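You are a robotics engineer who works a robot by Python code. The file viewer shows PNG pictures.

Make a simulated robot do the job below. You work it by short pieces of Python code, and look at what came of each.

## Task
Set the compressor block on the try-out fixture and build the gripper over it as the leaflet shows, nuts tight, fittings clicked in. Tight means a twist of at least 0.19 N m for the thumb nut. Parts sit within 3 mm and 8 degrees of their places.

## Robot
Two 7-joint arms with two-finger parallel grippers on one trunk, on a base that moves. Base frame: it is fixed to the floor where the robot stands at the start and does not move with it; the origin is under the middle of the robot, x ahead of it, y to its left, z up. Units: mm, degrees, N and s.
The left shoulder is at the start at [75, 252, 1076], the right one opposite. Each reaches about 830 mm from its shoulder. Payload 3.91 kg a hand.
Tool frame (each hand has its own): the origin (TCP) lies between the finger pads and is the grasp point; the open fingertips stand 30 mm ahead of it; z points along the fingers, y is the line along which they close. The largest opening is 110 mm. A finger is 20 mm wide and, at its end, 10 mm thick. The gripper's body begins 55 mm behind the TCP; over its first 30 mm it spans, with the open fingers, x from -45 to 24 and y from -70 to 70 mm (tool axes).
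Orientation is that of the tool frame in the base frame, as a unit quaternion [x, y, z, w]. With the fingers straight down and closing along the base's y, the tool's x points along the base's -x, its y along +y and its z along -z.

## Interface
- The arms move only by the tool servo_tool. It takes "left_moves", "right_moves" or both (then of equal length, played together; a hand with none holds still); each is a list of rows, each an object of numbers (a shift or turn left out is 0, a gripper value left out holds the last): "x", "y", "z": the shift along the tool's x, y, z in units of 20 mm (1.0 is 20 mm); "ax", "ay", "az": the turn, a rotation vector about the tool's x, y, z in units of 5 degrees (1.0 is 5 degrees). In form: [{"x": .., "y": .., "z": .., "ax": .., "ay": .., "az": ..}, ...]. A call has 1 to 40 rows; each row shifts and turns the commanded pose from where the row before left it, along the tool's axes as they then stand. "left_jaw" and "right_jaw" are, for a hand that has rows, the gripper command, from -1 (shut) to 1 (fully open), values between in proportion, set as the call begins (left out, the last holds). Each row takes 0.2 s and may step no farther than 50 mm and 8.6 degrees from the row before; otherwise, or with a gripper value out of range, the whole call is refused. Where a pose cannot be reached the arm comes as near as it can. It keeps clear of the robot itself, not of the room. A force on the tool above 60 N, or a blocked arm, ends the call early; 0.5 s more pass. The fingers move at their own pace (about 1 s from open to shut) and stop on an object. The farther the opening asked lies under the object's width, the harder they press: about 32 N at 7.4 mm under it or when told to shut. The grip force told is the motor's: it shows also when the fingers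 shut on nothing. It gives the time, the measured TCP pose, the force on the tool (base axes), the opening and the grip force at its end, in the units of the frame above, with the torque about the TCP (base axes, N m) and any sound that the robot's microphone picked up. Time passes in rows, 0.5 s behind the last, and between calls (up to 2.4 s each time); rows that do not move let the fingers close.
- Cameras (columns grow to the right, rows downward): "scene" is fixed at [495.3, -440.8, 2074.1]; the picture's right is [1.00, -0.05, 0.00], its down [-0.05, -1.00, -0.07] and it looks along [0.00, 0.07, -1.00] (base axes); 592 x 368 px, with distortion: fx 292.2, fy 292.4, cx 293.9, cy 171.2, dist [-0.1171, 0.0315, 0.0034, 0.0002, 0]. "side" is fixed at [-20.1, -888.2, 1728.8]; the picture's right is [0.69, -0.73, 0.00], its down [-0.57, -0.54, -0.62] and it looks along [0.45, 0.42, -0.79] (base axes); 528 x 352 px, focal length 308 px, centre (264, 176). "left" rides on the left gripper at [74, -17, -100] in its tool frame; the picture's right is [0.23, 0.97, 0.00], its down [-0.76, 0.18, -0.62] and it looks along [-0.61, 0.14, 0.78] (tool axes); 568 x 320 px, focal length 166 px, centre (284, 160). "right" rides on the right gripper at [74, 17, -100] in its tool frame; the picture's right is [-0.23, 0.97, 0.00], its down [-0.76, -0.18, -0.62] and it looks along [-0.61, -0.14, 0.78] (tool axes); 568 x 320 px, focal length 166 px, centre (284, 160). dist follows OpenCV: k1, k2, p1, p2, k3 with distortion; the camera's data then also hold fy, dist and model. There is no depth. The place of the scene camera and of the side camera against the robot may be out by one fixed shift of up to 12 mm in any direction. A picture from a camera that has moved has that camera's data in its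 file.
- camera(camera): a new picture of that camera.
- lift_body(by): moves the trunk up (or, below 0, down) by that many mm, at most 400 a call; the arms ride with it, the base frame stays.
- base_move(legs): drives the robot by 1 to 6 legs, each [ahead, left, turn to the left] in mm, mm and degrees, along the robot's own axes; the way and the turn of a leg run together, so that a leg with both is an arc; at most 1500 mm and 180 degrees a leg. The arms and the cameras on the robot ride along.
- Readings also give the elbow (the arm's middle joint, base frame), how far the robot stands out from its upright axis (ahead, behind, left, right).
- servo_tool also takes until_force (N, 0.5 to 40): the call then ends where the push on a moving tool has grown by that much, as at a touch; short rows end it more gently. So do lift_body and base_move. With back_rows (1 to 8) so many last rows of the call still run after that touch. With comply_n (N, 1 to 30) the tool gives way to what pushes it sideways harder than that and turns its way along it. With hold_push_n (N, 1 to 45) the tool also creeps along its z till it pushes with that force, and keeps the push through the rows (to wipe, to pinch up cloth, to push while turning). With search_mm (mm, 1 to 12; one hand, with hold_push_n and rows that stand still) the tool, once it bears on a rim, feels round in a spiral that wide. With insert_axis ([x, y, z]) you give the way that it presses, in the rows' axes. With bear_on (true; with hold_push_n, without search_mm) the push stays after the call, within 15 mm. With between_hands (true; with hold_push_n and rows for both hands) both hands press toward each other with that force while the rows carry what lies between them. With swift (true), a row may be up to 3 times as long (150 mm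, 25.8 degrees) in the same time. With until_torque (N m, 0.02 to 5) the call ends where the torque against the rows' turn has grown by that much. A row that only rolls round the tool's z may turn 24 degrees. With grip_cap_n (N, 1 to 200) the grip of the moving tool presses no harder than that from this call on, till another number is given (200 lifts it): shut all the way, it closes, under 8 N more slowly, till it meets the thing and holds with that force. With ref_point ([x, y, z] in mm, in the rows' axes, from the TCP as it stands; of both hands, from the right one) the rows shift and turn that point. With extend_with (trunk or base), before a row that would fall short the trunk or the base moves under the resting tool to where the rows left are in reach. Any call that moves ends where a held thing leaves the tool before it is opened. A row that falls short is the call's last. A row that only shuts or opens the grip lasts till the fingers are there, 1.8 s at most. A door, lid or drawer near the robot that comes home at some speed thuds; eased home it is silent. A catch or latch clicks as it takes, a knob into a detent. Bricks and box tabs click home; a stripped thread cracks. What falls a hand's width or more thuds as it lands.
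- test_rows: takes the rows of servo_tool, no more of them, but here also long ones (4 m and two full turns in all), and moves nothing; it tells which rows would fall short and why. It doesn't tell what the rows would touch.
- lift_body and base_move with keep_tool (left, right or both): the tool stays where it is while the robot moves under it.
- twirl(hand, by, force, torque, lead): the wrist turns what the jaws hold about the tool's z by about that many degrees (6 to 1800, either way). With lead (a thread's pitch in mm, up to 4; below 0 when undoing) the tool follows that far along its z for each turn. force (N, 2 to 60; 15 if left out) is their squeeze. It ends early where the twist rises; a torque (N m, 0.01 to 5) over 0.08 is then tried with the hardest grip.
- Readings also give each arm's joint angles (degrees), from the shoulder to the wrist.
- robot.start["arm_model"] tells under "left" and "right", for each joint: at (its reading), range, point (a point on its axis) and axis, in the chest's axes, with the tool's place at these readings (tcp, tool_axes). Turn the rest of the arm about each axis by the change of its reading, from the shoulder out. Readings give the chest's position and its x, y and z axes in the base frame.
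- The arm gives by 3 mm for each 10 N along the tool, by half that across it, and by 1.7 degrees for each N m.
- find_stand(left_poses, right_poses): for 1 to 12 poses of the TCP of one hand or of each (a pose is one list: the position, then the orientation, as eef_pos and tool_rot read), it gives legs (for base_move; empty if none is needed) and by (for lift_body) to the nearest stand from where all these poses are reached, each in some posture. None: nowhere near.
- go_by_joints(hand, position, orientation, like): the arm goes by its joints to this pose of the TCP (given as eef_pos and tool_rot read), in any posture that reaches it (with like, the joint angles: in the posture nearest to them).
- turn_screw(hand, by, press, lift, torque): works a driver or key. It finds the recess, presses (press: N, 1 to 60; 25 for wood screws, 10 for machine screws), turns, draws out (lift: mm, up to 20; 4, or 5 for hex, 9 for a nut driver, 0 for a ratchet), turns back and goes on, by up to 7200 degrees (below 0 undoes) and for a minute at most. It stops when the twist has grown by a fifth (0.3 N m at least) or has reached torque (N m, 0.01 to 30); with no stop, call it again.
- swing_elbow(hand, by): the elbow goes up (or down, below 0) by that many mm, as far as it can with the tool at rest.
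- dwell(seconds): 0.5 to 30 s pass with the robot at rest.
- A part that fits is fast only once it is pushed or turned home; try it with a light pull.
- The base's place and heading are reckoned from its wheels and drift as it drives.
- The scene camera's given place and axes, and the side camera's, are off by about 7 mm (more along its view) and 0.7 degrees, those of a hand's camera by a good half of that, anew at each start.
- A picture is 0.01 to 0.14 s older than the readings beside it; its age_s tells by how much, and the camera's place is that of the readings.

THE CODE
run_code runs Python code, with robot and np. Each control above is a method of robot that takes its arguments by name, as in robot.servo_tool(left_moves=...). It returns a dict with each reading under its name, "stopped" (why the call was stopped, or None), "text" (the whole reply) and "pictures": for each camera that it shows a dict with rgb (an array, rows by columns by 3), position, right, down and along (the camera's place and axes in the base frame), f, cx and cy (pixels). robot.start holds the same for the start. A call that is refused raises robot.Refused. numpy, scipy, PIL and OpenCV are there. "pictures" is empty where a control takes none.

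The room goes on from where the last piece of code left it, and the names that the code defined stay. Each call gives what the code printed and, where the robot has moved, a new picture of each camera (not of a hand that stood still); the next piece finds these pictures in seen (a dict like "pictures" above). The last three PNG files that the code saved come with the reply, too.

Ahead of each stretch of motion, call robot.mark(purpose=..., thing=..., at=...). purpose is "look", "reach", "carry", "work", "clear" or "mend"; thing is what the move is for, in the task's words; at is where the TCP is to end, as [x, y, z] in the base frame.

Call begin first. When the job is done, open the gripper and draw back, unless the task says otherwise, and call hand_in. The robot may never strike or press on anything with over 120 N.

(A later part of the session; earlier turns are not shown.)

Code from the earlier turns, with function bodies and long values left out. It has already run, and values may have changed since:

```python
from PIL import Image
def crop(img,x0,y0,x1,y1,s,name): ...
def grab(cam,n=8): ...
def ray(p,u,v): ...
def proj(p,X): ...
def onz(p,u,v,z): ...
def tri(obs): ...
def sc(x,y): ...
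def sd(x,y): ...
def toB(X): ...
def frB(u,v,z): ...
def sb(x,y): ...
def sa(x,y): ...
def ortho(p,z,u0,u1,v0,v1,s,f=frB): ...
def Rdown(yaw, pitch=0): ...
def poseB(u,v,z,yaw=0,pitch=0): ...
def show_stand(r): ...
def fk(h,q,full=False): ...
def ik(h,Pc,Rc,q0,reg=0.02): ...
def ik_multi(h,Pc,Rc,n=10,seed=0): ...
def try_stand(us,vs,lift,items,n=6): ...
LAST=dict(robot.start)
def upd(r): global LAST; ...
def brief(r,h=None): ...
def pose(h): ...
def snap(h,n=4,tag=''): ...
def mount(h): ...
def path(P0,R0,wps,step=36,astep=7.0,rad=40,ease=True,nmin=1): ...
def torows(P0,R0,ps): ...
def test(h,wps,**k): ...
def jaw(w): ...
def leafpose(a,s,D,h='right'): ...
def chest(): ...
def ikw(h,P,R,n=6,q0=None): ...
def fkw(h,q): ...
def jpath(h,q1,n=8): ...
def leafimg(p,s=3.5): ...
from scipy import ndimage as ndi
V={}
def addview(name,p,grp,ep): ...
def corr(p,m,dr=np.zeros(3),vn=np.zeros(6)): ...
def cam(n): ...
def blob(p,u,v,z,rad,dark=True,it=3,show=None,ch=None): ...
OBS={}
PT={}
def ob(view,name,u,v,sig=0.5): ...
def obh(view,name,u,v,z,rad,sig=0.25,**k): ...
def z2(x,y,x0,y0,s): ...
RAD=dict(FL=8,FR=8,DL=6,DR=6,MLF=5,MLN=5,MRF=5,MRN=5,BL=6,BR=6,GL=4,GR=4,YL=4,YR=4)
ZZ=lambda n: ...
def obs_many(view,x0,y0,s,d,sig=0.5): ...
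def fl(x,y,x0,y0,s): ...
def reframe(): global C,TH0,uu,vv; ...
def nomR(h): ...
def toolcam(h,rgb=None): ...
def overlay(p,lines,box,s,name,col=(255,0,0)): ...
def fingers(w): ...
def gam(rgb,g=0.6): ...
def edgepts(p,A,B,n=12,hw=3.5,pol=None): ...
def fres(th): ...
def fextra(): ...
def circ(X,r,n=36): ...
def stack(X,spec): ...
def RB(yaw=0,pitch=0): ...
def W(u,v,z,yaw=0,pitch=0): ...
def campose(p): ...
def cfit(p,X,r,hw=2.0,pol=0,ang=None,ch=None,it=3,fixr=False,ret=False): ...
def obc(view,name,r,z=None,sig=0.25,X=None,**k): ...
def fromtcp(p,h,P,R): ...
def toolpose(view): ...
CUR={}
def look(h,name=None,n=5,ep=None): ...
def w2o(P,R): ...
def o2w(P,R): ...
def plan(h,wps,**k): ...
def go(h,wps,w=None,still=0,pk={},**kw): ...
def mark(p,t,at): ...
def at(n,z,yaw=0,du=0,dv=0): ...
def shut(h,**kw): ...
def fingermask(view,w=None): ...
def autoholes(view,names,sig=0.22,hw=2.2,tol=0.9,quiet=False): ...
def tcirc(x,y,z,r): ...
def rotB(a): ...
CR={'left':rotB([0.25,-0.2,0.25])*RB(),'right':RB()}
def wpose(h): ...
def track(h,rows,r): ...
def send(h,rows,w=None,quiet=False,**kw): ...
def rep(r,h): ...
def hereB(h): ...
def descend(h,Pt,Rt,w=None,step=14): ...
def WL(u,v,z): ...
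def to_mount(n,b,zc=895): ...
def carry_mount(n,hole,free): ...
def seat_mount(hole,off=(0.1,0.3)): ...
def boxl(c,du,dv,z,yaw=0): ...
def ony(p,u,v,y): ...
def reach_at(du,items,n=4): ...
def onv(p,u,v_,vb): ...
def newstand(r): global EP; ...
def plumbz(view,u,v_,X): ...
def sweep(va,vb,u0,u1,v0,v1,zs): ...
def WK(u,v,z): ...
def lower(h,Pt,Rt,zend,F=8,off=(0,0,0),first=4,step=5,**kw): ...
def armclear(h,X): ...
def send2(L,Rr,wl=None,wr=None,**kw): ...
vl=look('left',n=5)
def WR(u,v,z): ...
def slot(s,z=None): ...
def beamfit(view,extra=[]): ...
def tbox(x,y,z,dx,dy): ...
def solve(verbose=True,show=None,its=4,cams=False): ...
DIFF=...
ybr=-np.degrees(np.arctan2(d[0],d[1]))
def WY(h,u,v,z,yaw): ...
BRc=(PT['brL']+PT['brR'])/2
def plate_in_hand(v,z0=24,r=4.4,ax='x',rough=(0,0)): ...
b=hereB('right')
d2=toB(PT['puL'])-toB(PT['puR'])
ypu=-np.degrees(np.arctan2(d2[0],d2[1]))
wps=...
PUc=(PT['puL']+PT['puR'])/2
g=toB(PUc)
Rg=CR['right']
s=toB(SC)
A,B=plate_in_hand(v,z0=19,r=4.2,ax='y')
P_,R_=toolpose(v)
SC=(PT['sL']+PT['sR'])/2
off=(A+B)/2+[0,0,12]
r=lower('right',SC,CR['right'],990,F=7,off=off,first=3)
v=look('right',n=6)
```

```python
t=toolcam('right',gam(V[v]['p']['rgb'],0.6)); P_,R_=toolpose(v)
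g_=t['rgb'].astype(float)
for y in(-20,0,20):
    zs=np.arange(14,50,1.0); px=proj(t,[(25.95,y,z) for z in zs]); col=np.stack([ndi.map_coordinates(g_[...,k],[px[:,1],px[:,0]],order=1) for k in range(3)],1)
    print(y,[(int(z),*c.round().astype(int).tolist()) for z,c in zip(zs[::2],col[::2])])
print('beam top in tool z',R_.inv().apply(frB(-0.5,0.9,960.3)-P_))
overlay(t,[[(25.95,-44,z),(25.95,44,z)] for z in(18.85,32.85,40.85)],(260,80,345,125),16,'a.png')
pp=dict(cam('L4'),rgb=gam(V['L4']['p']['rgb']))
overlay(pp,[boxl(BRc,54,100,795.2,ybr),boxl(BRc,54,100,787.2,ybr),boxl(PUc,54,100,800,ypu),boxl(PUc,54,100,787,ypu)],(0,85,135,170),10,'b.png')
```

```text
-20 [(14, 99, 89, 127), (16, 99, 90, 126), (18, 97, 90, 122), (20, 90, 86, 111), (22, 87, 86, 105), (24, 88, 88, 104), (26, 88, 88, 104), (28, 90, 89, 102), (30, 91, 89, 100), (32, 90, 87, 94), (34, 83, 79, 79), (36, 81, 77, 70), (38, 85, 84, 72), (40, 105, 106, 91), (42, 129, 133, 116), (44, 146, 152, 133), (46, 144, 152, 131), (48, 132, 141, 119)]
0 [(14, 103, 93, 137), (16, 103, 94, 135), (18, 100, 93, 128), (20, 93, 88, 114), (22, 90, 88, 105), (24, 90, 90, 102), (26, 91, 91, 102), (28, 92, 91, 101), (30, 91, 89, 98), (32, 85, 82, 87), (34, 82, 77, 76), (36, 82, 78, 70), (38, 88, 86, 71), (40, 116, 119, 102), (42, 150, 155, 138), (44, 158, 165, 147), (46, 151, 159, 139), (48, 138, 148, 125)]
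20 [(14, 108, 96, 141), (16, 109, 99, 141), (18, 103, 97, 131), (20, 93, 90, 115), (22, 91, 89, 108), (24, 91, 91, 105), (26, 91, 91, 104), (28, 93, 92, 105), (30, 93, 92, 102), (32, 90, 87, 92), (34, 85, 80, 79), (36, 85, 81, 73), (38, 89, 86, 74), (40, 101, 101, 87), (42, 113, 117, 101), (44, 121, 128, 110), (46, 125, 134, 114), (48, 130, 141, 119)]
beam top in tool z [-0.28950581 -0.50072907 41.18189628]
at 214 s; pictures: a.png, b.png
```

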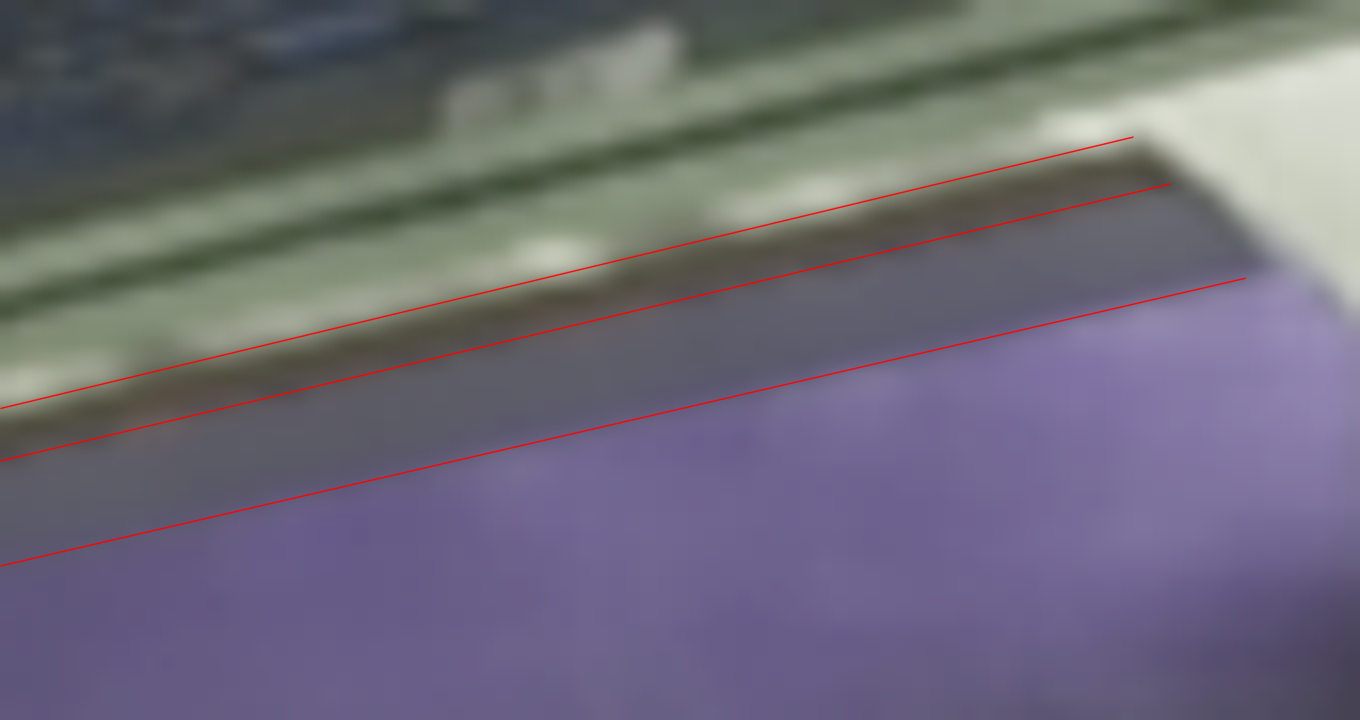

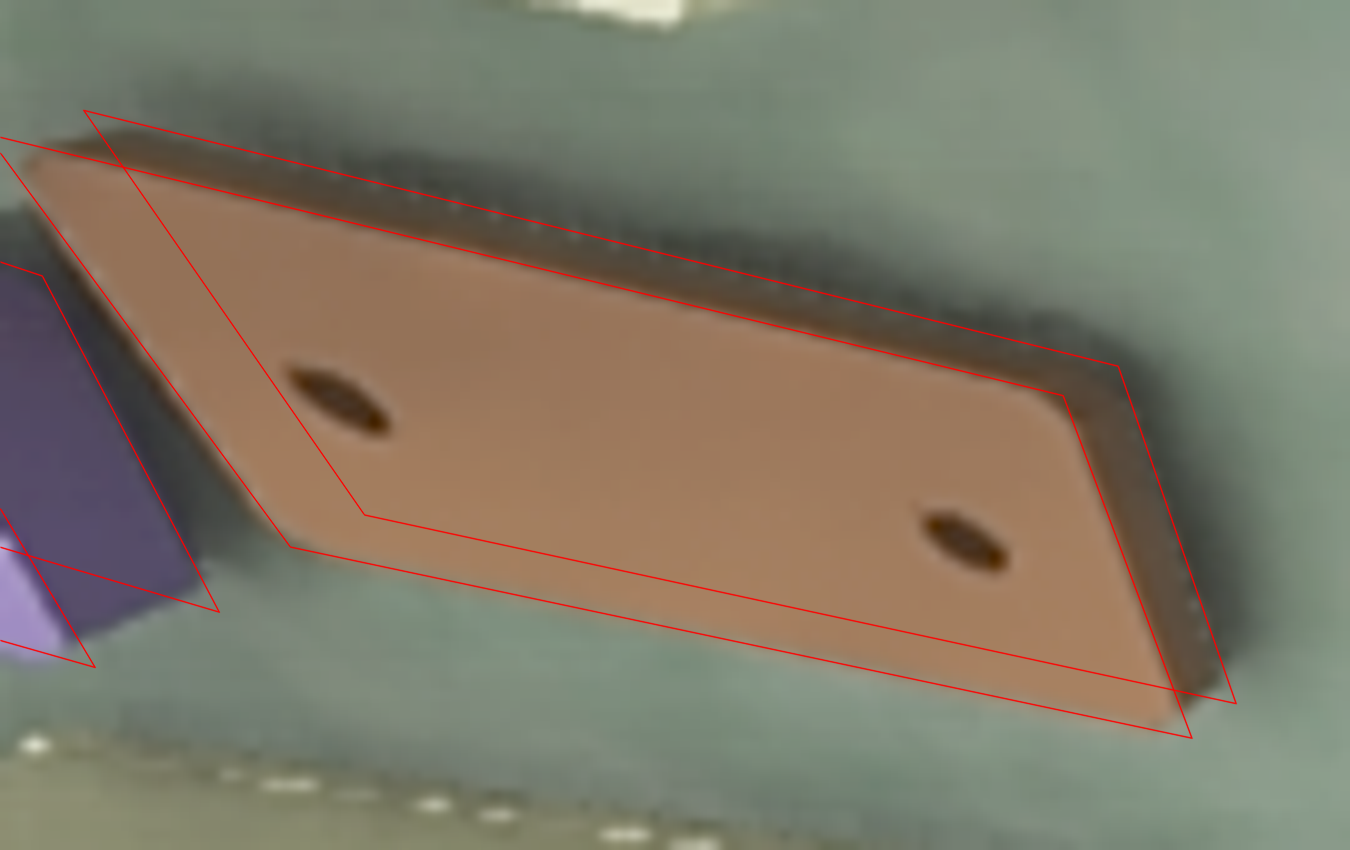

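```python
b=hereB('right'); mark('clear','purple cover',frB(b[0],b[1],1040))
send('right',[{}],w=110)
nr=toB(PT['nutR']); nl=toB(PT['nutL']); print(nr,nl)
wps=[WR(b[0],b[1],1048),WY('right',-70,-300,1030,75),WY('right',nr[0],nr[1],950,90),WY('right',nr[0],nr[1],875,90)]
test('right',wps,rad=35,step=38)
CUR['left']=(vl,LAST['t']); P0,R0=wpose('left'); print(toB(P0))
```

```text
t215.0 right B[ -0.4   1.3 999.9] rot[ 0.  0. -0.] F[ 0.7 -0.3 -0.8] T[ 0.02 -0.03 -0.03] w110.2 g0.1 q[117  12 -93 111  94 -86  99] elb[  19. -306. 1209.] stop:
[-116.17947319 -333.19087183  807.64888229] [ 77.64196653 369.60990844 807.09327268]
18 rows: right hand would fall short: row 12, 13, 14, 15, 16 (row 12: joint 4 at its end (1 is at the shoulder); short by 27.0 mm and 7.0 degrees; the last pose is in reach with the trunk moved by 50.0 mm; with extend_with the robot looks for a place from which the rows are in reach)
[ 77.20623344 369.50619709 875.42832829]
at 215 s; pictures: scene, right, side
```

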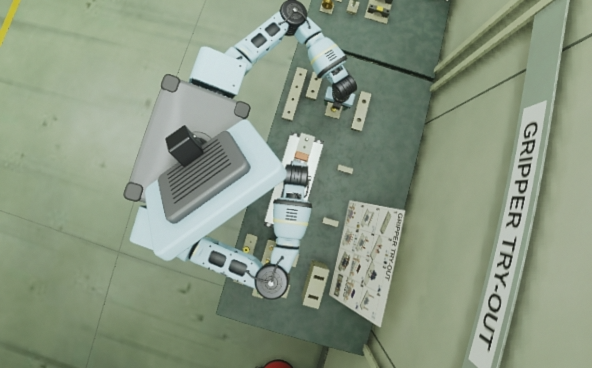

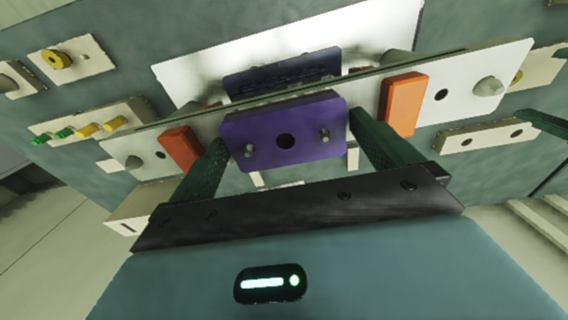

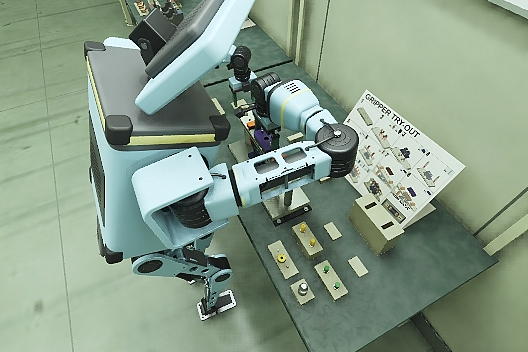

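```python
b=hereB('right')
wps=[WR(b[0],b[1],1048),WY('right',-15,-285,1025,75),WY('right',-62,nr[1],925,90),WY('right',nr[0],nr[1],875,90),WY('right',nr[0],nr[1],855,90)]
test('right',wps+[WY('right',nr[0],nr[1],823,90)],rad=30,step=38)
```

```text
20 rows: right hand would fall short: row 17, 18 (row 17: joint 4 at its end (1 is at the shoulder); short by 26.0 mm and 0.0 degrees; another posture of the arm reaches the last pose; with extend_with the robot looks for a place from which the rows are in reach)
at 215 s; pictures: scene, side
```

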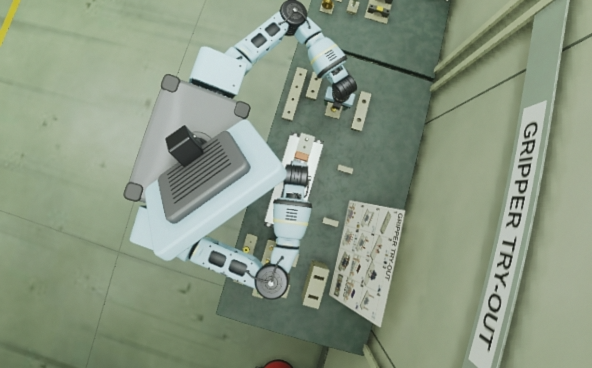

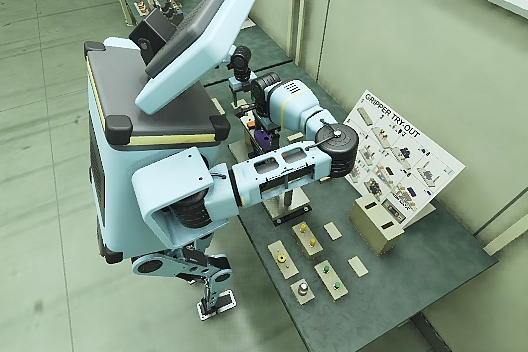

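```python
mark('clear','purple cover',frB(b[0],b[1],1065))
r=robot.lift_body(by=65,keep_tool='left'); upd(r); rep(r,'left'); rep(r,'right'); print(r['chest position'],r['chest axes'],r['trunk travel left (down, up)'])
CUR.clear()
v=look('right',n=6); autoholes(v,['iYR','iGR','iYL','iGL'],hw=2.5,tol=1.2)
b=hereB('right')
wps=[WY('right',-15,-285,1035,75),WY('right',-62,nr[1],935,90),WY('right',nr[0],nr[1],885,90),WY('right',nr[0],nr[1],858,90)]
test('right',wps+[WY('right',nr[0],nr[1],823,90)],rad=30,step=38)
crop(gam(V[v]['p']['rgb'],0.8),130,20,450,180,4.5,'a.png'); print(v)
```

```text
t216.7 left B[ 78.9 369.5 872.9] rot[ -0.3  -0.  -90.3] F[-0.5  0.3 -0.3] T[-0.01  0.04 -0.01] w73.6 g0.2 q[ 76  59 -91  92  77 -70 -56] elb[-176.  509. 1178.] stop:
t216.7 right B[  -0.7    1.3 1065. ] rot[ 0.3  0.2 -0. ] F[0.3 1.4 0.5] T[-0.    0.01  0.  ] w110.2 g0.0 q[  89   11  -80  104   83 -100   91] elb[ -25. -301. 1208.] stop:
[154.8, -273.4, 1257.1] [[0.9373, -0.314, -0.1513], [0.3176, 0.9482, 0.0], [0.1434, -0.0481, 0.9885]] [-508.0, 7.0]
R20 iYR d[ 0.6 -0.2] r5.6 e0.10; iGR d[ 0.5 -0.4] r4.5 e0.06; iYL d[0.3 0.2] r5.7 e0.12; iGL d[0.4 0.8] r4.5 e0.13
19 rows: every row is in reach
R20
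at 217 s; pictures: scene, right, side, a.png
```

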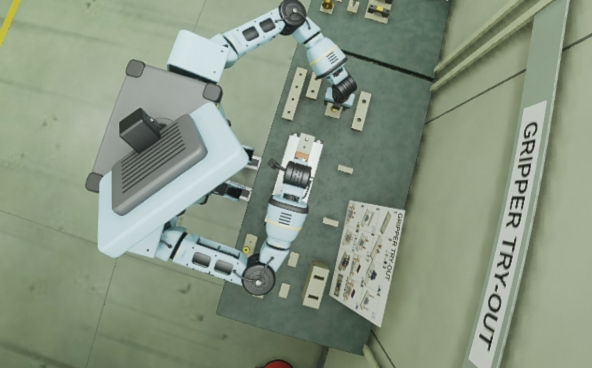

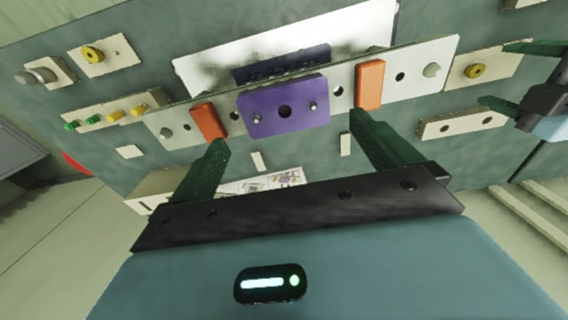

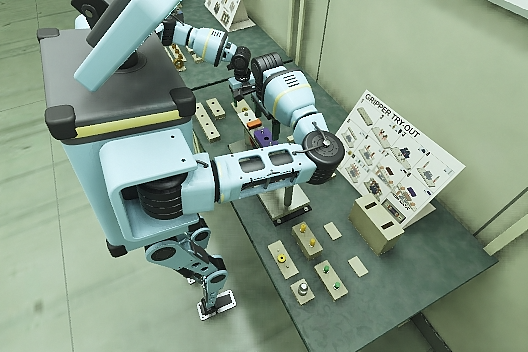

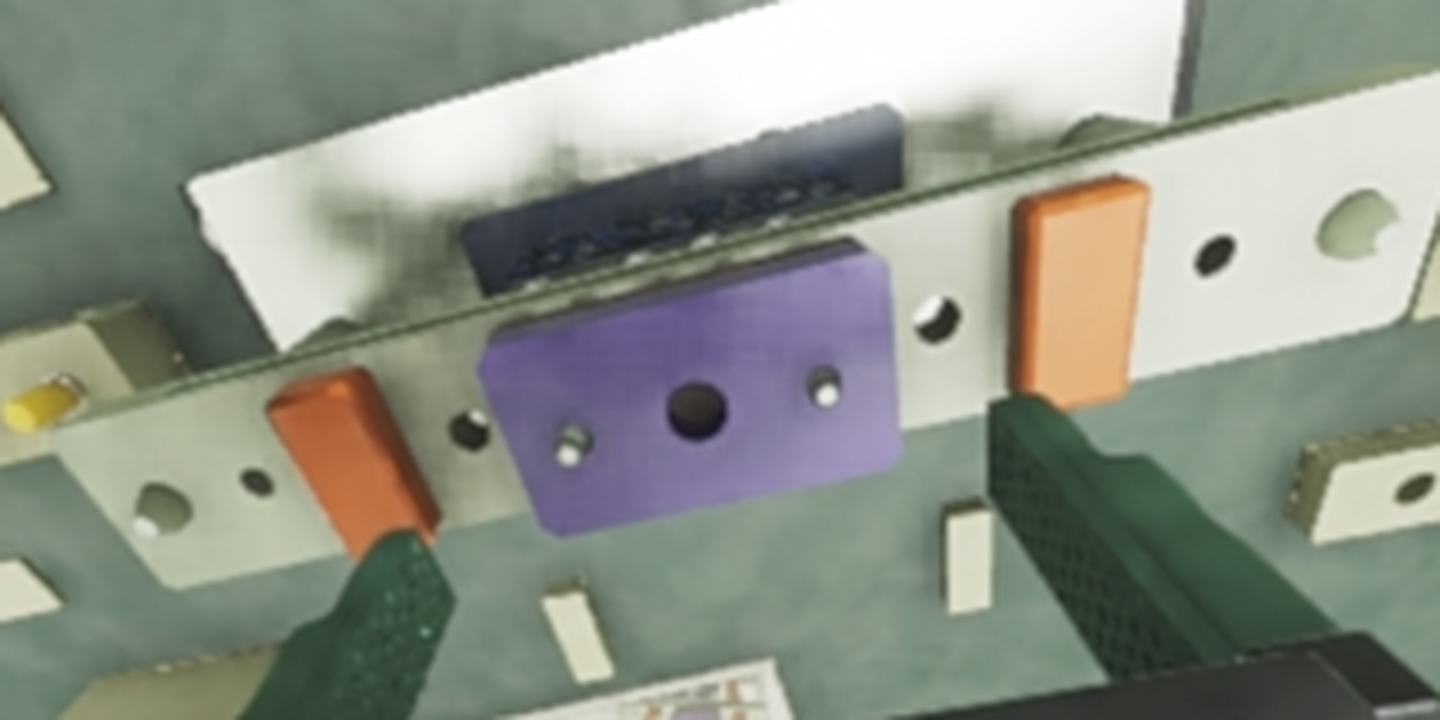

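```python
obs_many(v,130,20,4.5,dict(sR=(567,454),sL=(826,394),tR=(145,526)),sig=0.3)
obs_many('R19',180,60,6,dict(sR=(407,568),sL=(874,476)),sig=0.3); obs_many('R16',200,0,6,dict(sR=(457,693)),sig=0.3)
PT['CH']=frB(-0.5,0.9,981.3); RAD['CH']=7.2; autoholes(v,['CH'],hw=2.5); DIFF.append(('iYR','CH',(0,66,20.5),(.6,.6,1.2)))
vl=look('left',n=5); obc(vl,'nutL',12.8,ch=[1,0,-1],hw=3,sig=0.3)
solve(show=['sL','sR','CH','iYL','nutL','nutR'])
nl=toB(PT['nutL']); nr=toB(PT['nutR'])
P0,R0=wpose('left'); zs=[868,858,845,833,826,823]; gl=frB(nl[0],nl[1],823)
L=torows(P0,R0,[(np.r_[P0[:2]+(gl[:2]-P0[:2])*min(1,(i+1)/2),z],R0) for i,z in enumerate(zs)])
Rr=plan('right',[WY('right',-15,-285,1035,75),WY('right',-62,nr[1],935,90),WY('right',nr[0],nr[1],885,90),WY('right',nr[0],nr[1],858,90)],rad=30,step=38)
mark('reach','thumb nut',gl)
send2([{}]*(len(Rr)-len(L))+L,Rr,wl=44,wr=44)
vl=look('left',n=5); vr=look('right',n=6)
a=overlay(toolcam('left',V[vl]['p']['rgb']),[tcirc(0,0,16,12.8),tcirc(0,0,28,12.8),tcirc(0,0,37,9)],(245,95,330,175),9,None)
b_=overlay(cam(vr),stack(PT['nutR'],[(807.3,12.8),(795.3,12.8),(786,9)]),(241,80,326,160),9,None); Image.fromarray(np.hstack([a,b_])).save('a.png'); print(vl,vr)
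```

```text
R20 CH d[1.6 0.6] r7.9 e0.06
L40 nutL shift [ 1.28 -0.22] r 12.91 e 0.09
drift [-0.43 -1.81 -0.19] chi2 314.6 dof 722 last view L40 [-0.66  0.33 -0.12  0.01  0.03 -0.01]
CH [  0.1   1.4 982.3] [0.6 0.5 1.2]
iYL [ -0.7  66.9 960.9] [0.5 0.4 0.7]
nutL [ 77.7 369.6 807.2] [0.4 0.4 0.8]
nutR [-116.2 -333.2  807.7] [0.8 0.8 1.4]
sL [ -0.7  32.9 992.1] [0.5 0.4 0.8]
sR [ -0.7 -31.  992.1] [0.5 0.4 0.7]
t220.8 left B[ 78.2 370.4 824.7] rot[ -0.3  -0.  -90.3] F[0.  0.5 0.2] T[ 0.   -0.01  0.03] w43.9 g0.1 q[ 71  56 -92  85  76 -64 -57] elb[-168.  497. 1153.] stop:
t220.8 right B[-115.8 -334.8  859.2] rot[-0.  0. 90.] F[0.4 0.  0.4] T[ 0.04  0.03 -0.02] w43.5 g0.0 q[ 63  74 -96 131  54 -68 -24] elb[-255. -577. 1180.] stop:
L41 R21
at 221 s; pictures: scene, right, left, side, a.png
```

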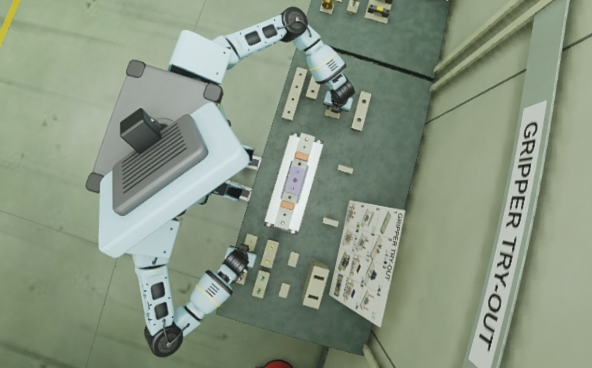

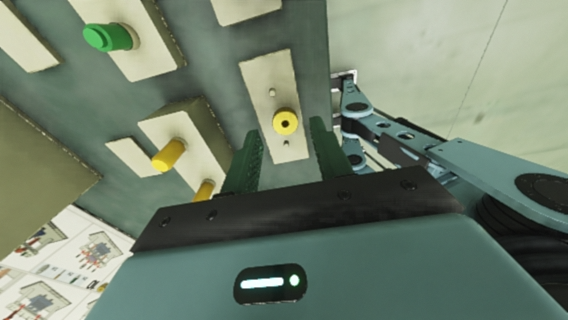

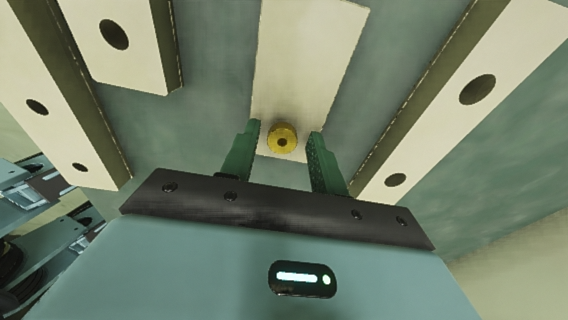

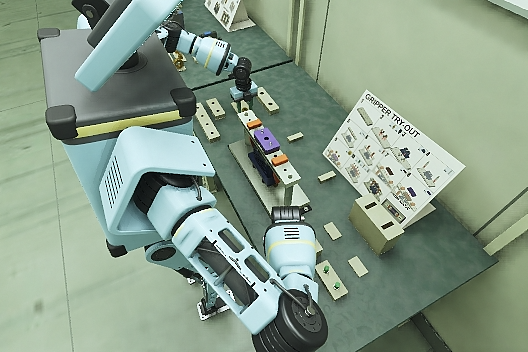

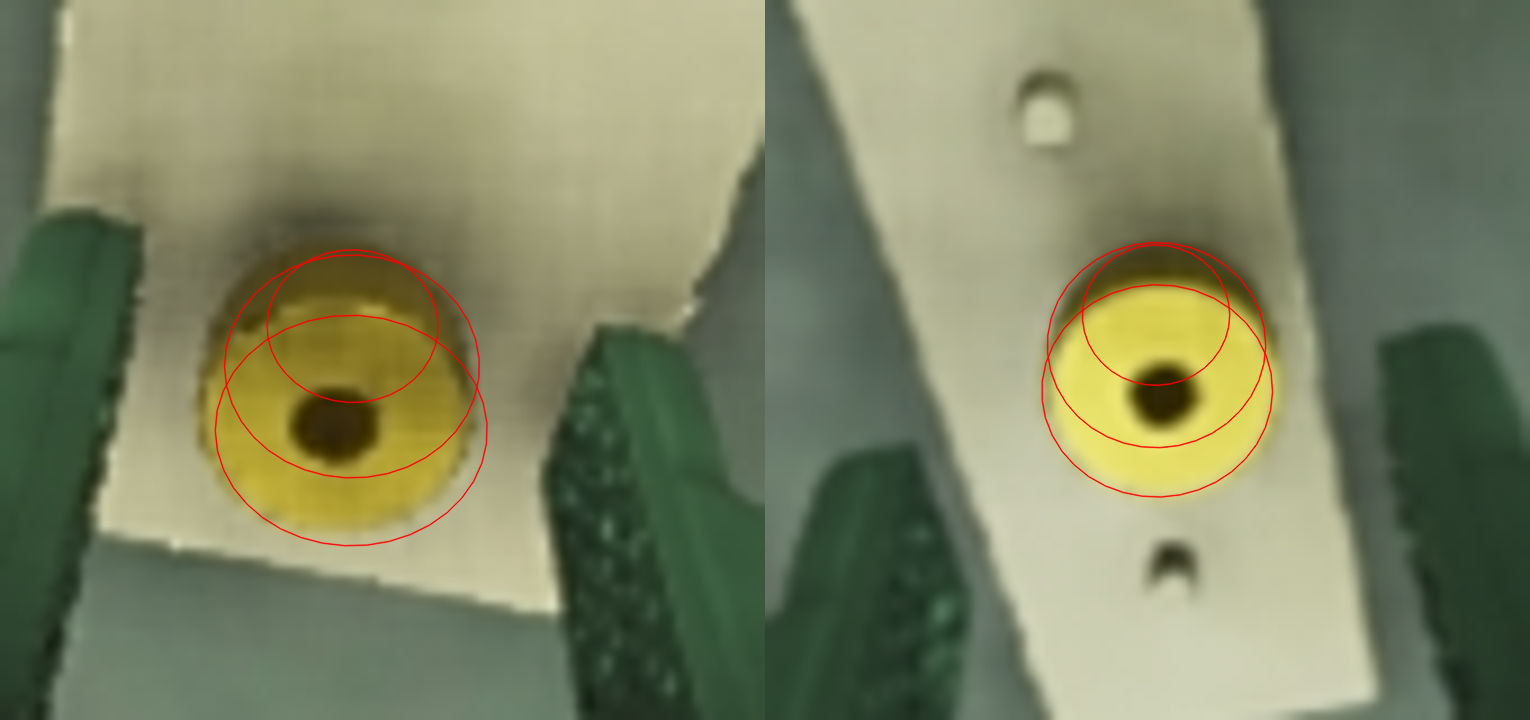

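```python
obs_many(vl,245,95,9,dict(nutL=(334,426),hnNR=(93,532)),sig=0.3); obs_many(vr,241,80,9,dict(nutR=(1163-765,395)),sig=0.3); solve(show=['nutL','nutR'])
P_,R_=toolpose(vl); o=R_.inv().apply(PT['nutL']-P_); print('nut in tool',o)
r=send('left',[dict(x=float(o[0])/20,y=float(o[1])/20,z=0.05)],w=0); assert 22<r['left_width']<27
s=toB(PT['sL']); mark('carry','thumb nut',frB(s[0],s[1],1027)); b=toB(PT['nutL'])
go('left',[WK(b[0],b[1],900),WK(60,290,1050),WK(s[0],s[1]+25,1050),WK(s[0],s[1],1040)],pk=dict(rad=40,step=36))
v=look('left',n=6); autoholes(v,['iYL','iGL','CH'],hw=2.5,tol=1.2); solve(show=[]); P_,R_=toolpose(v); print(toB(P_),'stud',R_.inv().apply(PT['sL']-P_))
t=toolcam('left',V[v]['p']['rgb']); print(cfit(t,np.array([0,0,16.3]),4,pol=1),cfit(t,np.array([0,0,16.3]),12.8,ch=[1,0,-1],pol=-1,hw=1.5))
a=overlay(t,[tcirc(0,0,16.3,12.8),tcirc(0,0,16.3,4),tcirc(0,0,28,12.8),tcirc(0,0,37,9)],(245,85,330,175),9,None)
b_=overlay(cam(v),[circ(PT['sL'],2.2),circ(PT['iYL'],5.7),boxl(PT['CH'],54,100,982)],(230,20,390,190),4.765,None); Image.fromarray(np.hstack([a,b_[:810]])).save('a.png')
```

```text
drift [-0.51 -1.81 -0.18] chi2 399.0 dof 728 last view R21 [ 0.28 -0.11  0.03 -0.   -0.01 -0.01]
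  bad L41 nutL [2.   0.49]
  bad L41 hnNR [-6.47 -1.09]
nutL [ 77.4 369.6 807. ] [0.4 0.4 0.8]
nutR [-116.5 -333.3  807.6] [0.6 0.6 1.2]
nut in tool [-0.50289474  0.22904936 17.92336103]
t221.4 left B[ 78.4 368.3 824. ] rot[ -0.1  -0.1 -90.3] F[-1.1  0.6  1.6] T[ 0.02 -0.05  0.  ] w24.4 g32.7 q[ 71  56 -92  85  76 -64 -57] elb[-167.  496. 1154.] stop:
t225.0 left B[  -3.4   33.1 1035.7] rot[ -0.1  -0.1 -90.3] F[-0.3 -0.5 -0.6] T[ 0.01 -0.05  0.  ] w24.4 g32.4 q[ 90  23 -86 112  83 -94  -1] elb[ -40.  341. 1210.] stop:
L42 iYL d[-0.1 -1.9] r6.0 e0.09; CH(x) d[-1.9  3.4] r9.2 e0.96
drift [-0.58 -1.81 -0.19] chi2 403.9 dof 730 last view L42 [ 0.42  1.16 -0.28  0.05 -0.02  0.01]
  bad L41 nutL [1.98 0.49]
  bad L41 hnNR [-6.48 -1.08]
[  -2.98431115   32.5421052  1036.03336542] stud [ 0.19113854  2.03617935 43.7088256 ]
(array([ 0.06676109,  0.21438239, 16.3       ]), np.float64(4.018886048639217), np.float64(0.04313190662619946)) (array([ 0.37266503,  0.17589212, 16.3       ]), np.float64(12.701265789631579), np.float64(0.08510199411342968))
at 225 s; pictures: scene, left, side, a.png
```

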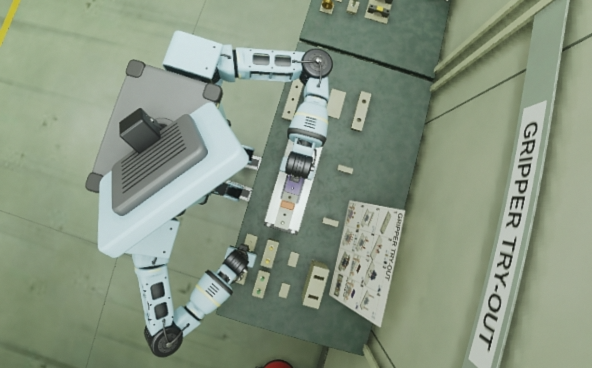

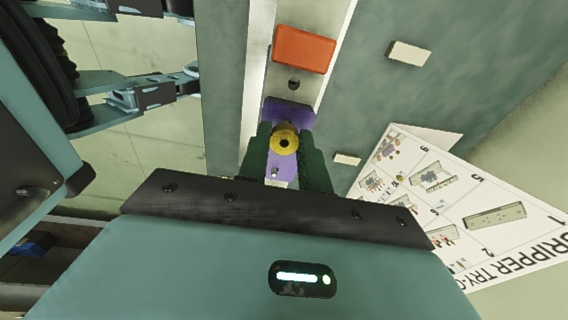

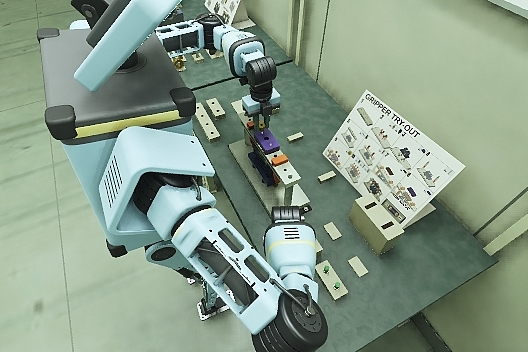

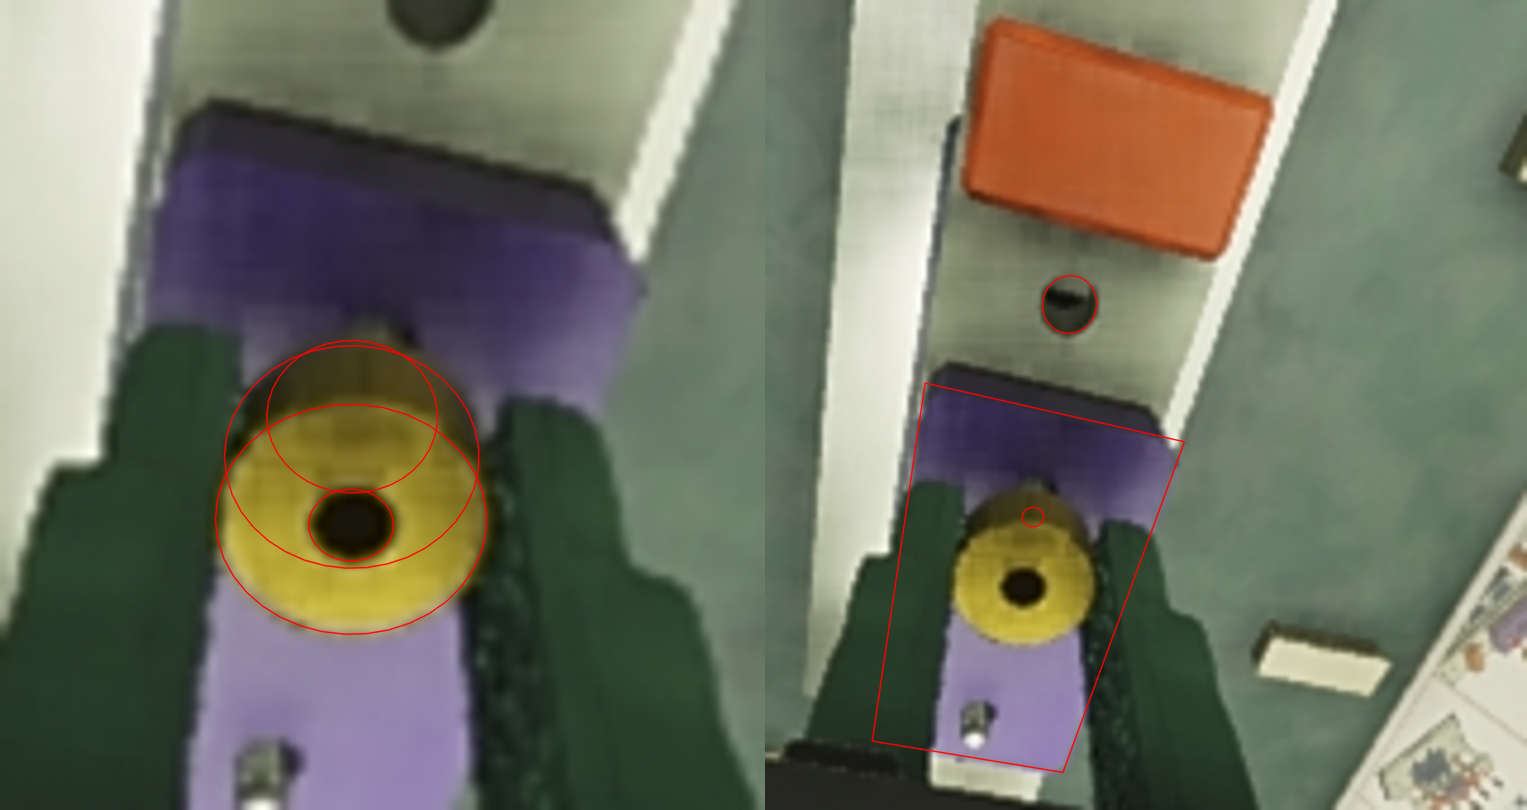

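```python
OBS.pop(('L41','hnNR')); ob(v,'sR',*z2(975-765,740,230,20,4.765),0.3); solve(show=[]); P_,R_=toolpose(v); print(toB(P_),'stud',R_.inv().apply(PT['sL']-P_))
r=lower('left',PT['sL'],CR['left'],1014,F=4,off=(-0.1,0.2,37),first=2,step=2.5)
v=look('left',n=6); autoholes(v,['iYL'],hw=2.5,tol=1.2); solve(show=[]); print(hereB('left'))
crop(gam(V[v]['p']['rgb'],0.8),230,40,380,190,6,'a.png')
```

```text
drift [-0.42 -1.85 -0.2 ] chi2 323.0 dof 730 last view L42 [ 0.4   1.09 -0.77  0.06 -0.02  0.01]
[  -2.8108775    32.50819095 1035.5274408 ] stud [ 0.23182574  1.95114986 43.01078723]
t227.1 left B[   1.1   32.2 1028.1] rot[ -0.3   0.1 -90.3] F[-1.  -1.3  0.1] T[-0.    0.07  0.01] w24.4 g32.5 q[ 89  23 -86 111  82 -93  -2] elb[ -39.  342. 1205.] stop:stopped in row 8 (left hand): the force on the tool changed by as much as was asked; the c
L43 iYL d[-0.2  0.7] r6.0 e0.06
drift [-0.4  -1.85 -0.2 ] chi2 323.7 dof 732 last view L43 [-0.01 -0.49  0.13 -0.02  0.   -0.  ]
[  -0.07774073   32.52252232 1027.1259151 ]
at 227 s; pictures: scene, left, side, a.png
```

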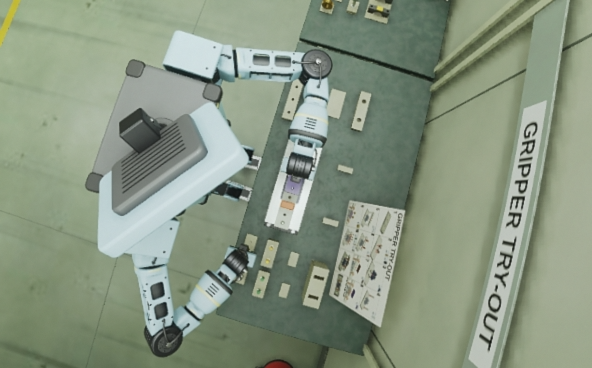

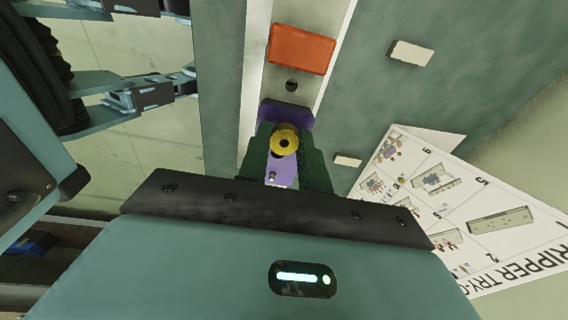

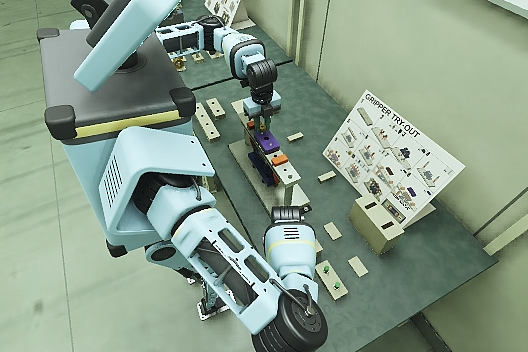

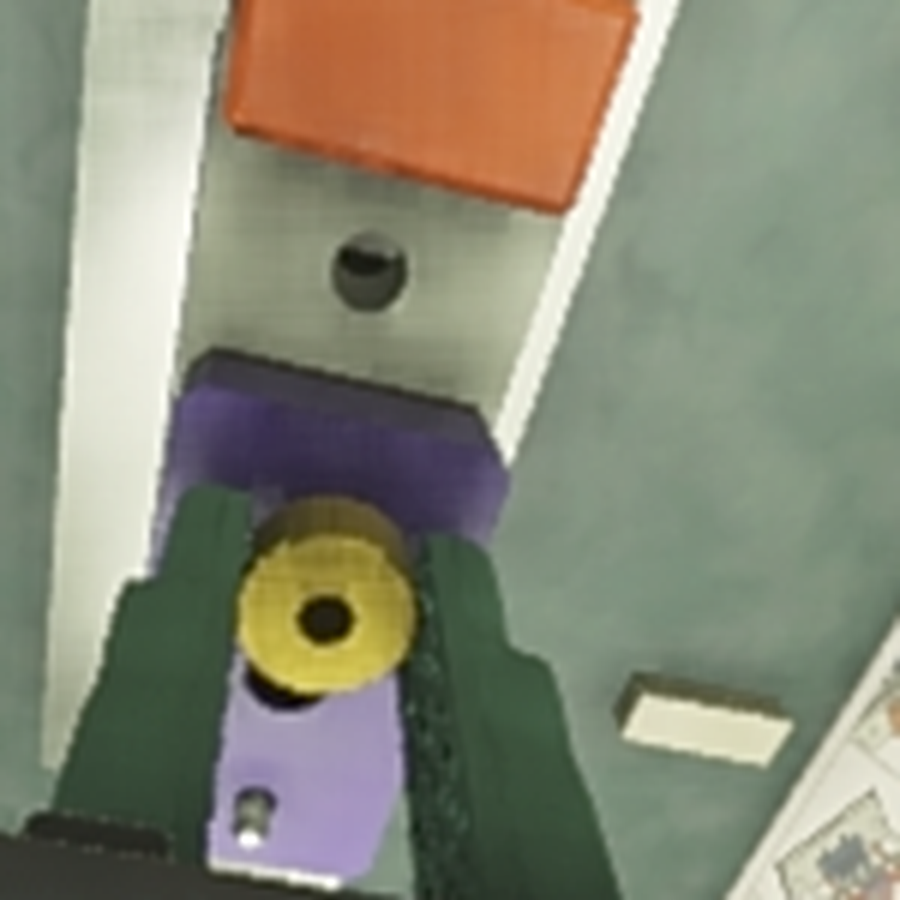

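```python
mark('work','thumb nut',frB(-0.5,32.8,1020))
r=send('left',[dict(az=3.1)]*10,hold_push_n=4,until_torque=0.15); print(r['text'])
```

```text
t229.5 left B[  -0.2   33.2 1023.9] rot[ -0.1   0.4 114.5] F[-2.7 -0.1  2.8] T[-0.03  0.08  0.03] w24.3 g32.7 q[  92   23  -90  111   84  -89 -157] elb[ -37.  341. 1218.] stop:
t: 229.5
left_eef_pos: [523.8, -345.0, 1023.9]
left_tool_rot: [0.743, -0.669, 0.0, 0.003]
left_contact_force: [-2.6, 0.8, 2.8]
left_ft_torque: [0.0, 0.08, 0.03]
left_width: 24.3
left_grip_force: 32.7
left_joint angles: [92.4, 23.1, -90.2, 111.3, 83.9, -89.3, -157.2]
left_elbow: [587.1, -43.7, 1217.5]
right_eef_pos: [297.2, -657.1, 859.7]
right_tool_rot: [-0.584, 0.812, 0.0, 0.0]
right_contact_force: [-0.2, 0.0, -0.6]
right_ft_torque: [-0.01, 0.0, 0.0]
right_width: 43.5
right_grip_force: 0.0
right_joint angles: [62.8, 73.4, -95.5, 131.1, 54.0, -68.3, -24.5]
right_elbow: [88.1, -841.5, 1179.7]
left joints allow a turn about the tool's z of: [10.0, -330.0]
trunk travel left (down, up): [-508.0, 7.0]
robot x, y, heading: [169.2, -275.7, -18.6]
stands out: [434.0, 280.0, 411.0, 630.0]
chest position: [154.2, -272.6, 1257.9]
chest axes: [[0.9374, -0.314, -0.1504], [0.3176, 0.9482, 0.0001], [0.1426, -0.0478, 0.9886]]
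at 230 s; pictures: scene, left, side
```

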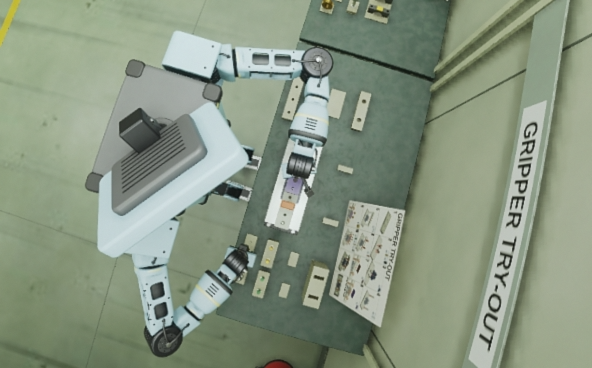

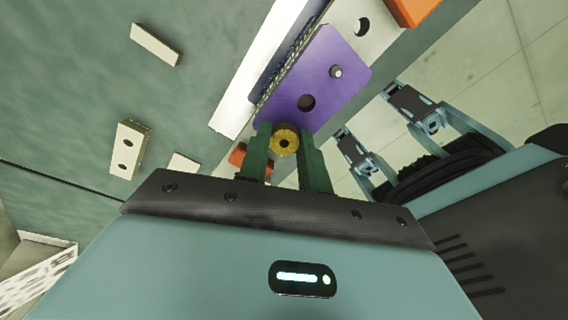

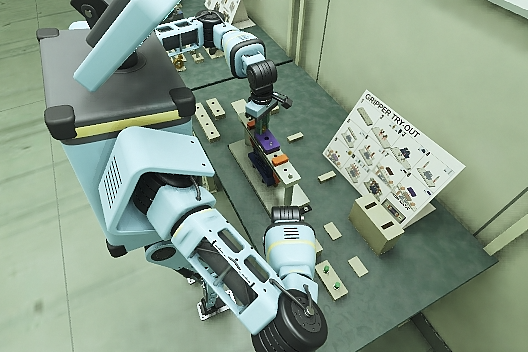

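```python
RAD['CH']=7.8
v=look('left',n=6); autoholes(v,['iYR','CH'],hw=2.5,tol=1.2); obc(v,'sR',2.2,pol=-1,hw=1.8); solve(show=['CH','sR','iYR'],cams=True); print(hereB('left'))
t=toolcam('left',V[v]['p']['rgb']); print(cfit(t,np.array([0,0,16.3]),4,pol=1))
crop(gam(V[v]['p']['rgb'],0.8),230,20,400,190,6,'a.png')
```

```text
L44 iYR d[-0.2  0.8] r6.0 e0.06; CH d[0.2 0.9] r8.1 e0.06
L44 sR shift [0.1  0.82] r 2.1 e 0.03
left [ 0.82  1.64 -2.9   0.06 -0.26 -0.05] +- [0.16 0.39 0.55 0.06 0.04 0.03]
right [-1.41  2.22  0.85 -0.    0.29  0.33] +- [0.17 0.4  0.55 0.08 0.05 0.04]
drift [-0.45 -1.89 -0.19] chi2 325.7 dof 738 last view L44 [-0.24 -0.59 -0.03 -0.02 -0.    0.02]
CH [  0.    1.4 982.4] [0.4 0.4 0.8]
iYR [ -0.8 -65.2 961.2] [0.4 0.3 0.7]
sR [ -0.8 -31.2 992.4] [0.4 0.4 0.7]
[   0.28992356   33.35849766 1024.23712651]
(array([-0.1567464 ,  0.22020471, 16.3       ]), np.float64(4.097127275065174), np.float64(0.06165669932768338))
at 230 s; pictures: a.png
```

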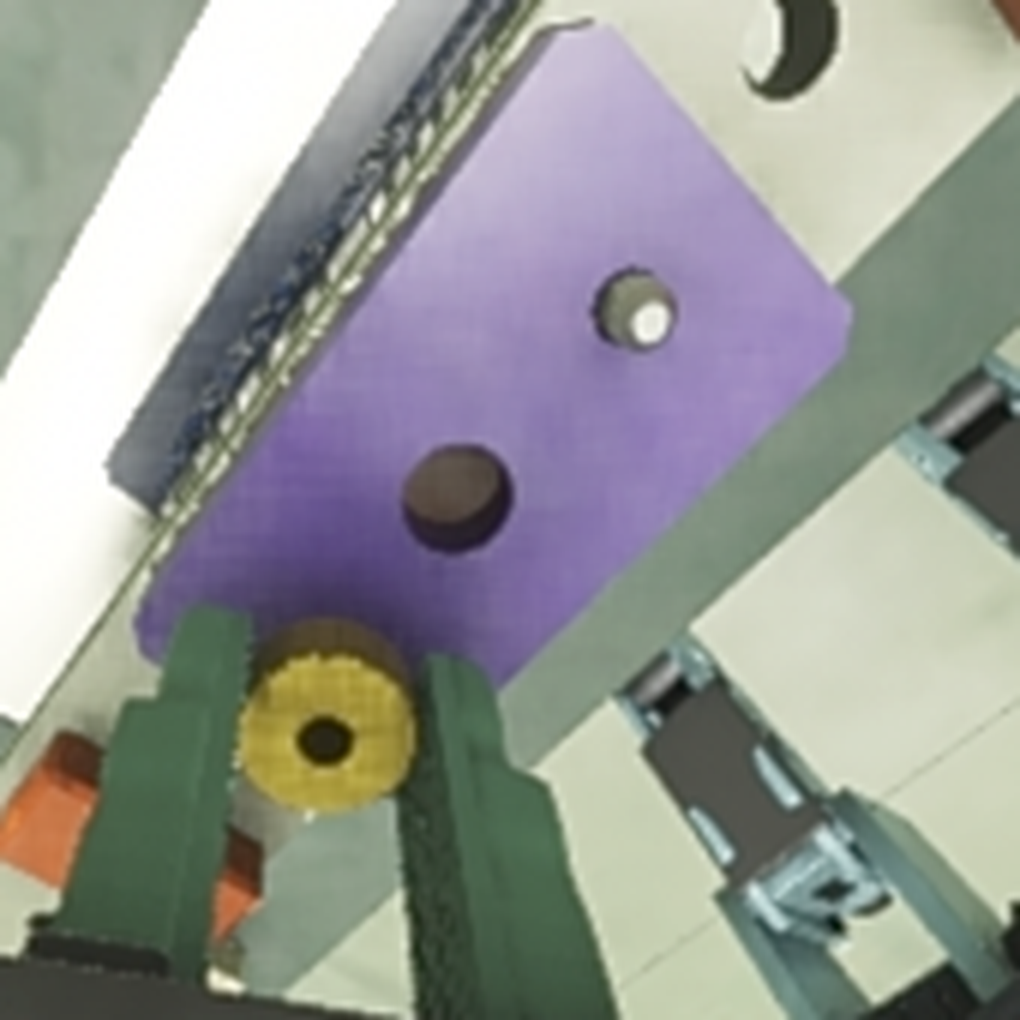

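```python
r=robot.twirl(hand='left',by=1800,force=18,torque=0.27,lead=1.2); upd(r); rep(r,'left'); CR['left']=o2w(*pose('left'))[1]; print(r['stopped']); print({k:x for k,x in r.items() if not k.startswith(('left_','right_')) and k not in('text','pictures')})
```

```text
t293.3 left B[  -1.6   32.6 1019.5] rot[  0.4  -0.5 124. ] F[0.2 0.2 0.3] T[-0.01  0.02  0.  ] w38.6 g0.1 q[  83   22  -80  111   78  -99 -149] elb[ -45.  337. 1170.] stop:
   >> ['fingers rolled: 1070.0', 'strokes: 7']
None
{'stopped': None, 't': 293.3, 'trunk travel left (down, up)': [-508.0, 7.0], 'robot x, y, heading': [169.2, -275.7, -18.6], 'stands out': [443.0, 280.0, 410.0, 630.0], 'chest position': [154.6, -272.6, 1257.9], 'chest axes': [[0.9374, -0.314, -0.1507], [0.3176, 0.9482, 0.0], [0.1429, -0.0479, 0.9886]], 'fingers rolled': 1070.0, 'strokes': 7}
at 293 s; pictures: scene, left, side
```

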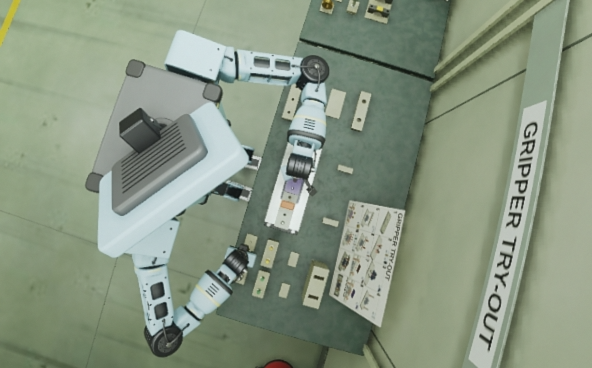

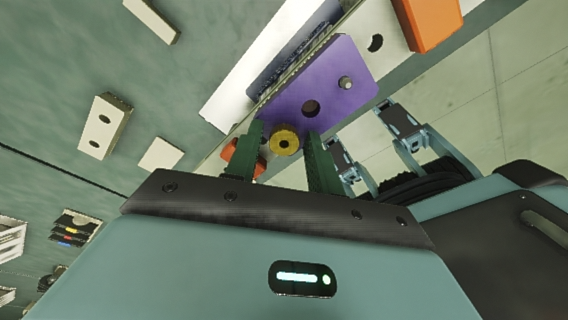

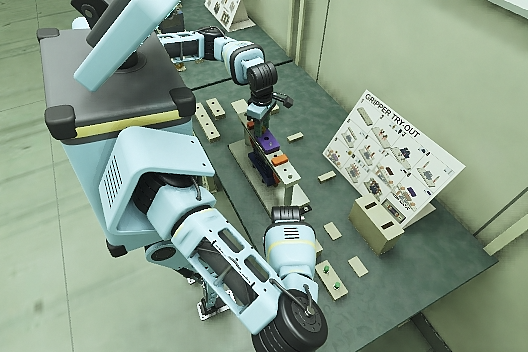

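```python
print(r['text'][-400:])
v=look('left',n=6); autoholes(v,['iYR','CH'],hw=2.5,tol=1.2); obc(v,'sR',2.2,pol=-1,hw=1.8); solve(show=[]); print(hereB('left'))
def nut_top(v,stud):
    p=cam(v); X=np.r_[PT[stud][:2],1004.]; Xn,r_,e=cfit(p,X,4.05,pol=1,hw=2.5); px=proj(p,Xn)[0]; return plumbz(v,*px,PT[stud]),r_
for vw in['L43','L44',v]: print(vw,nut_top(vw,'sL'))
overlay(cam(v),stack(PT['sL'],[(1003.4,12.8),(1003.4,4),(982.4,9)]),(240,90,330,175),10,'a.png')
```

```text
0.0
right_joint angles: [62.8, 73.4, -95.5, 131.1, 54.0, -68.3, -24.5]
right_elbow: [88.1, -841.5, 1179.7]
trunk travel left (down, up): [-508.0, 7.0]
robot x, y, heading: [169.2, -275.7, -18.6]
stands out: [443.0, 280.0, 410.0, 630.0]
chest position: [154.6, -272.6, 1257.9]
chest axes: [[0.9374, -0.314, -0.1507], [0.3176, 0.9482, 0.0], [0.1429, -0.0479, 0.9886]]
fingers rolled: 1070.0
strokes: 7
L45 iYR d[0.7 0.5] r6.0 e0.08; CH d[0.1 0.5] r8.1 e0.04
L45 sR shift [0.45 0.31] r 1.97 e 0.04
drift [-0.47 -1.88 -0.2 ] chi2 328.6 dof 744 last view L45 [-0.43 -0.17  0.01 -0.02  0.03 -0.02]
[  -0.31253238   33.04718225 1019.90360393]
L43 ((np.float64(1011.452442123622), np.float64(0.9183890648402179)), np.float64(4.299884682468952))
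L44 ((np.float64(1008.0355583350486), np.float64(1.0007967126725392)), np.float64(4.235167209752411))
L45 ((np.float64(1004.7395918385198), np.float64(0.5025558976307095)), np.float64(4.103220713652216))
at 293 s; pictures: a.png
```

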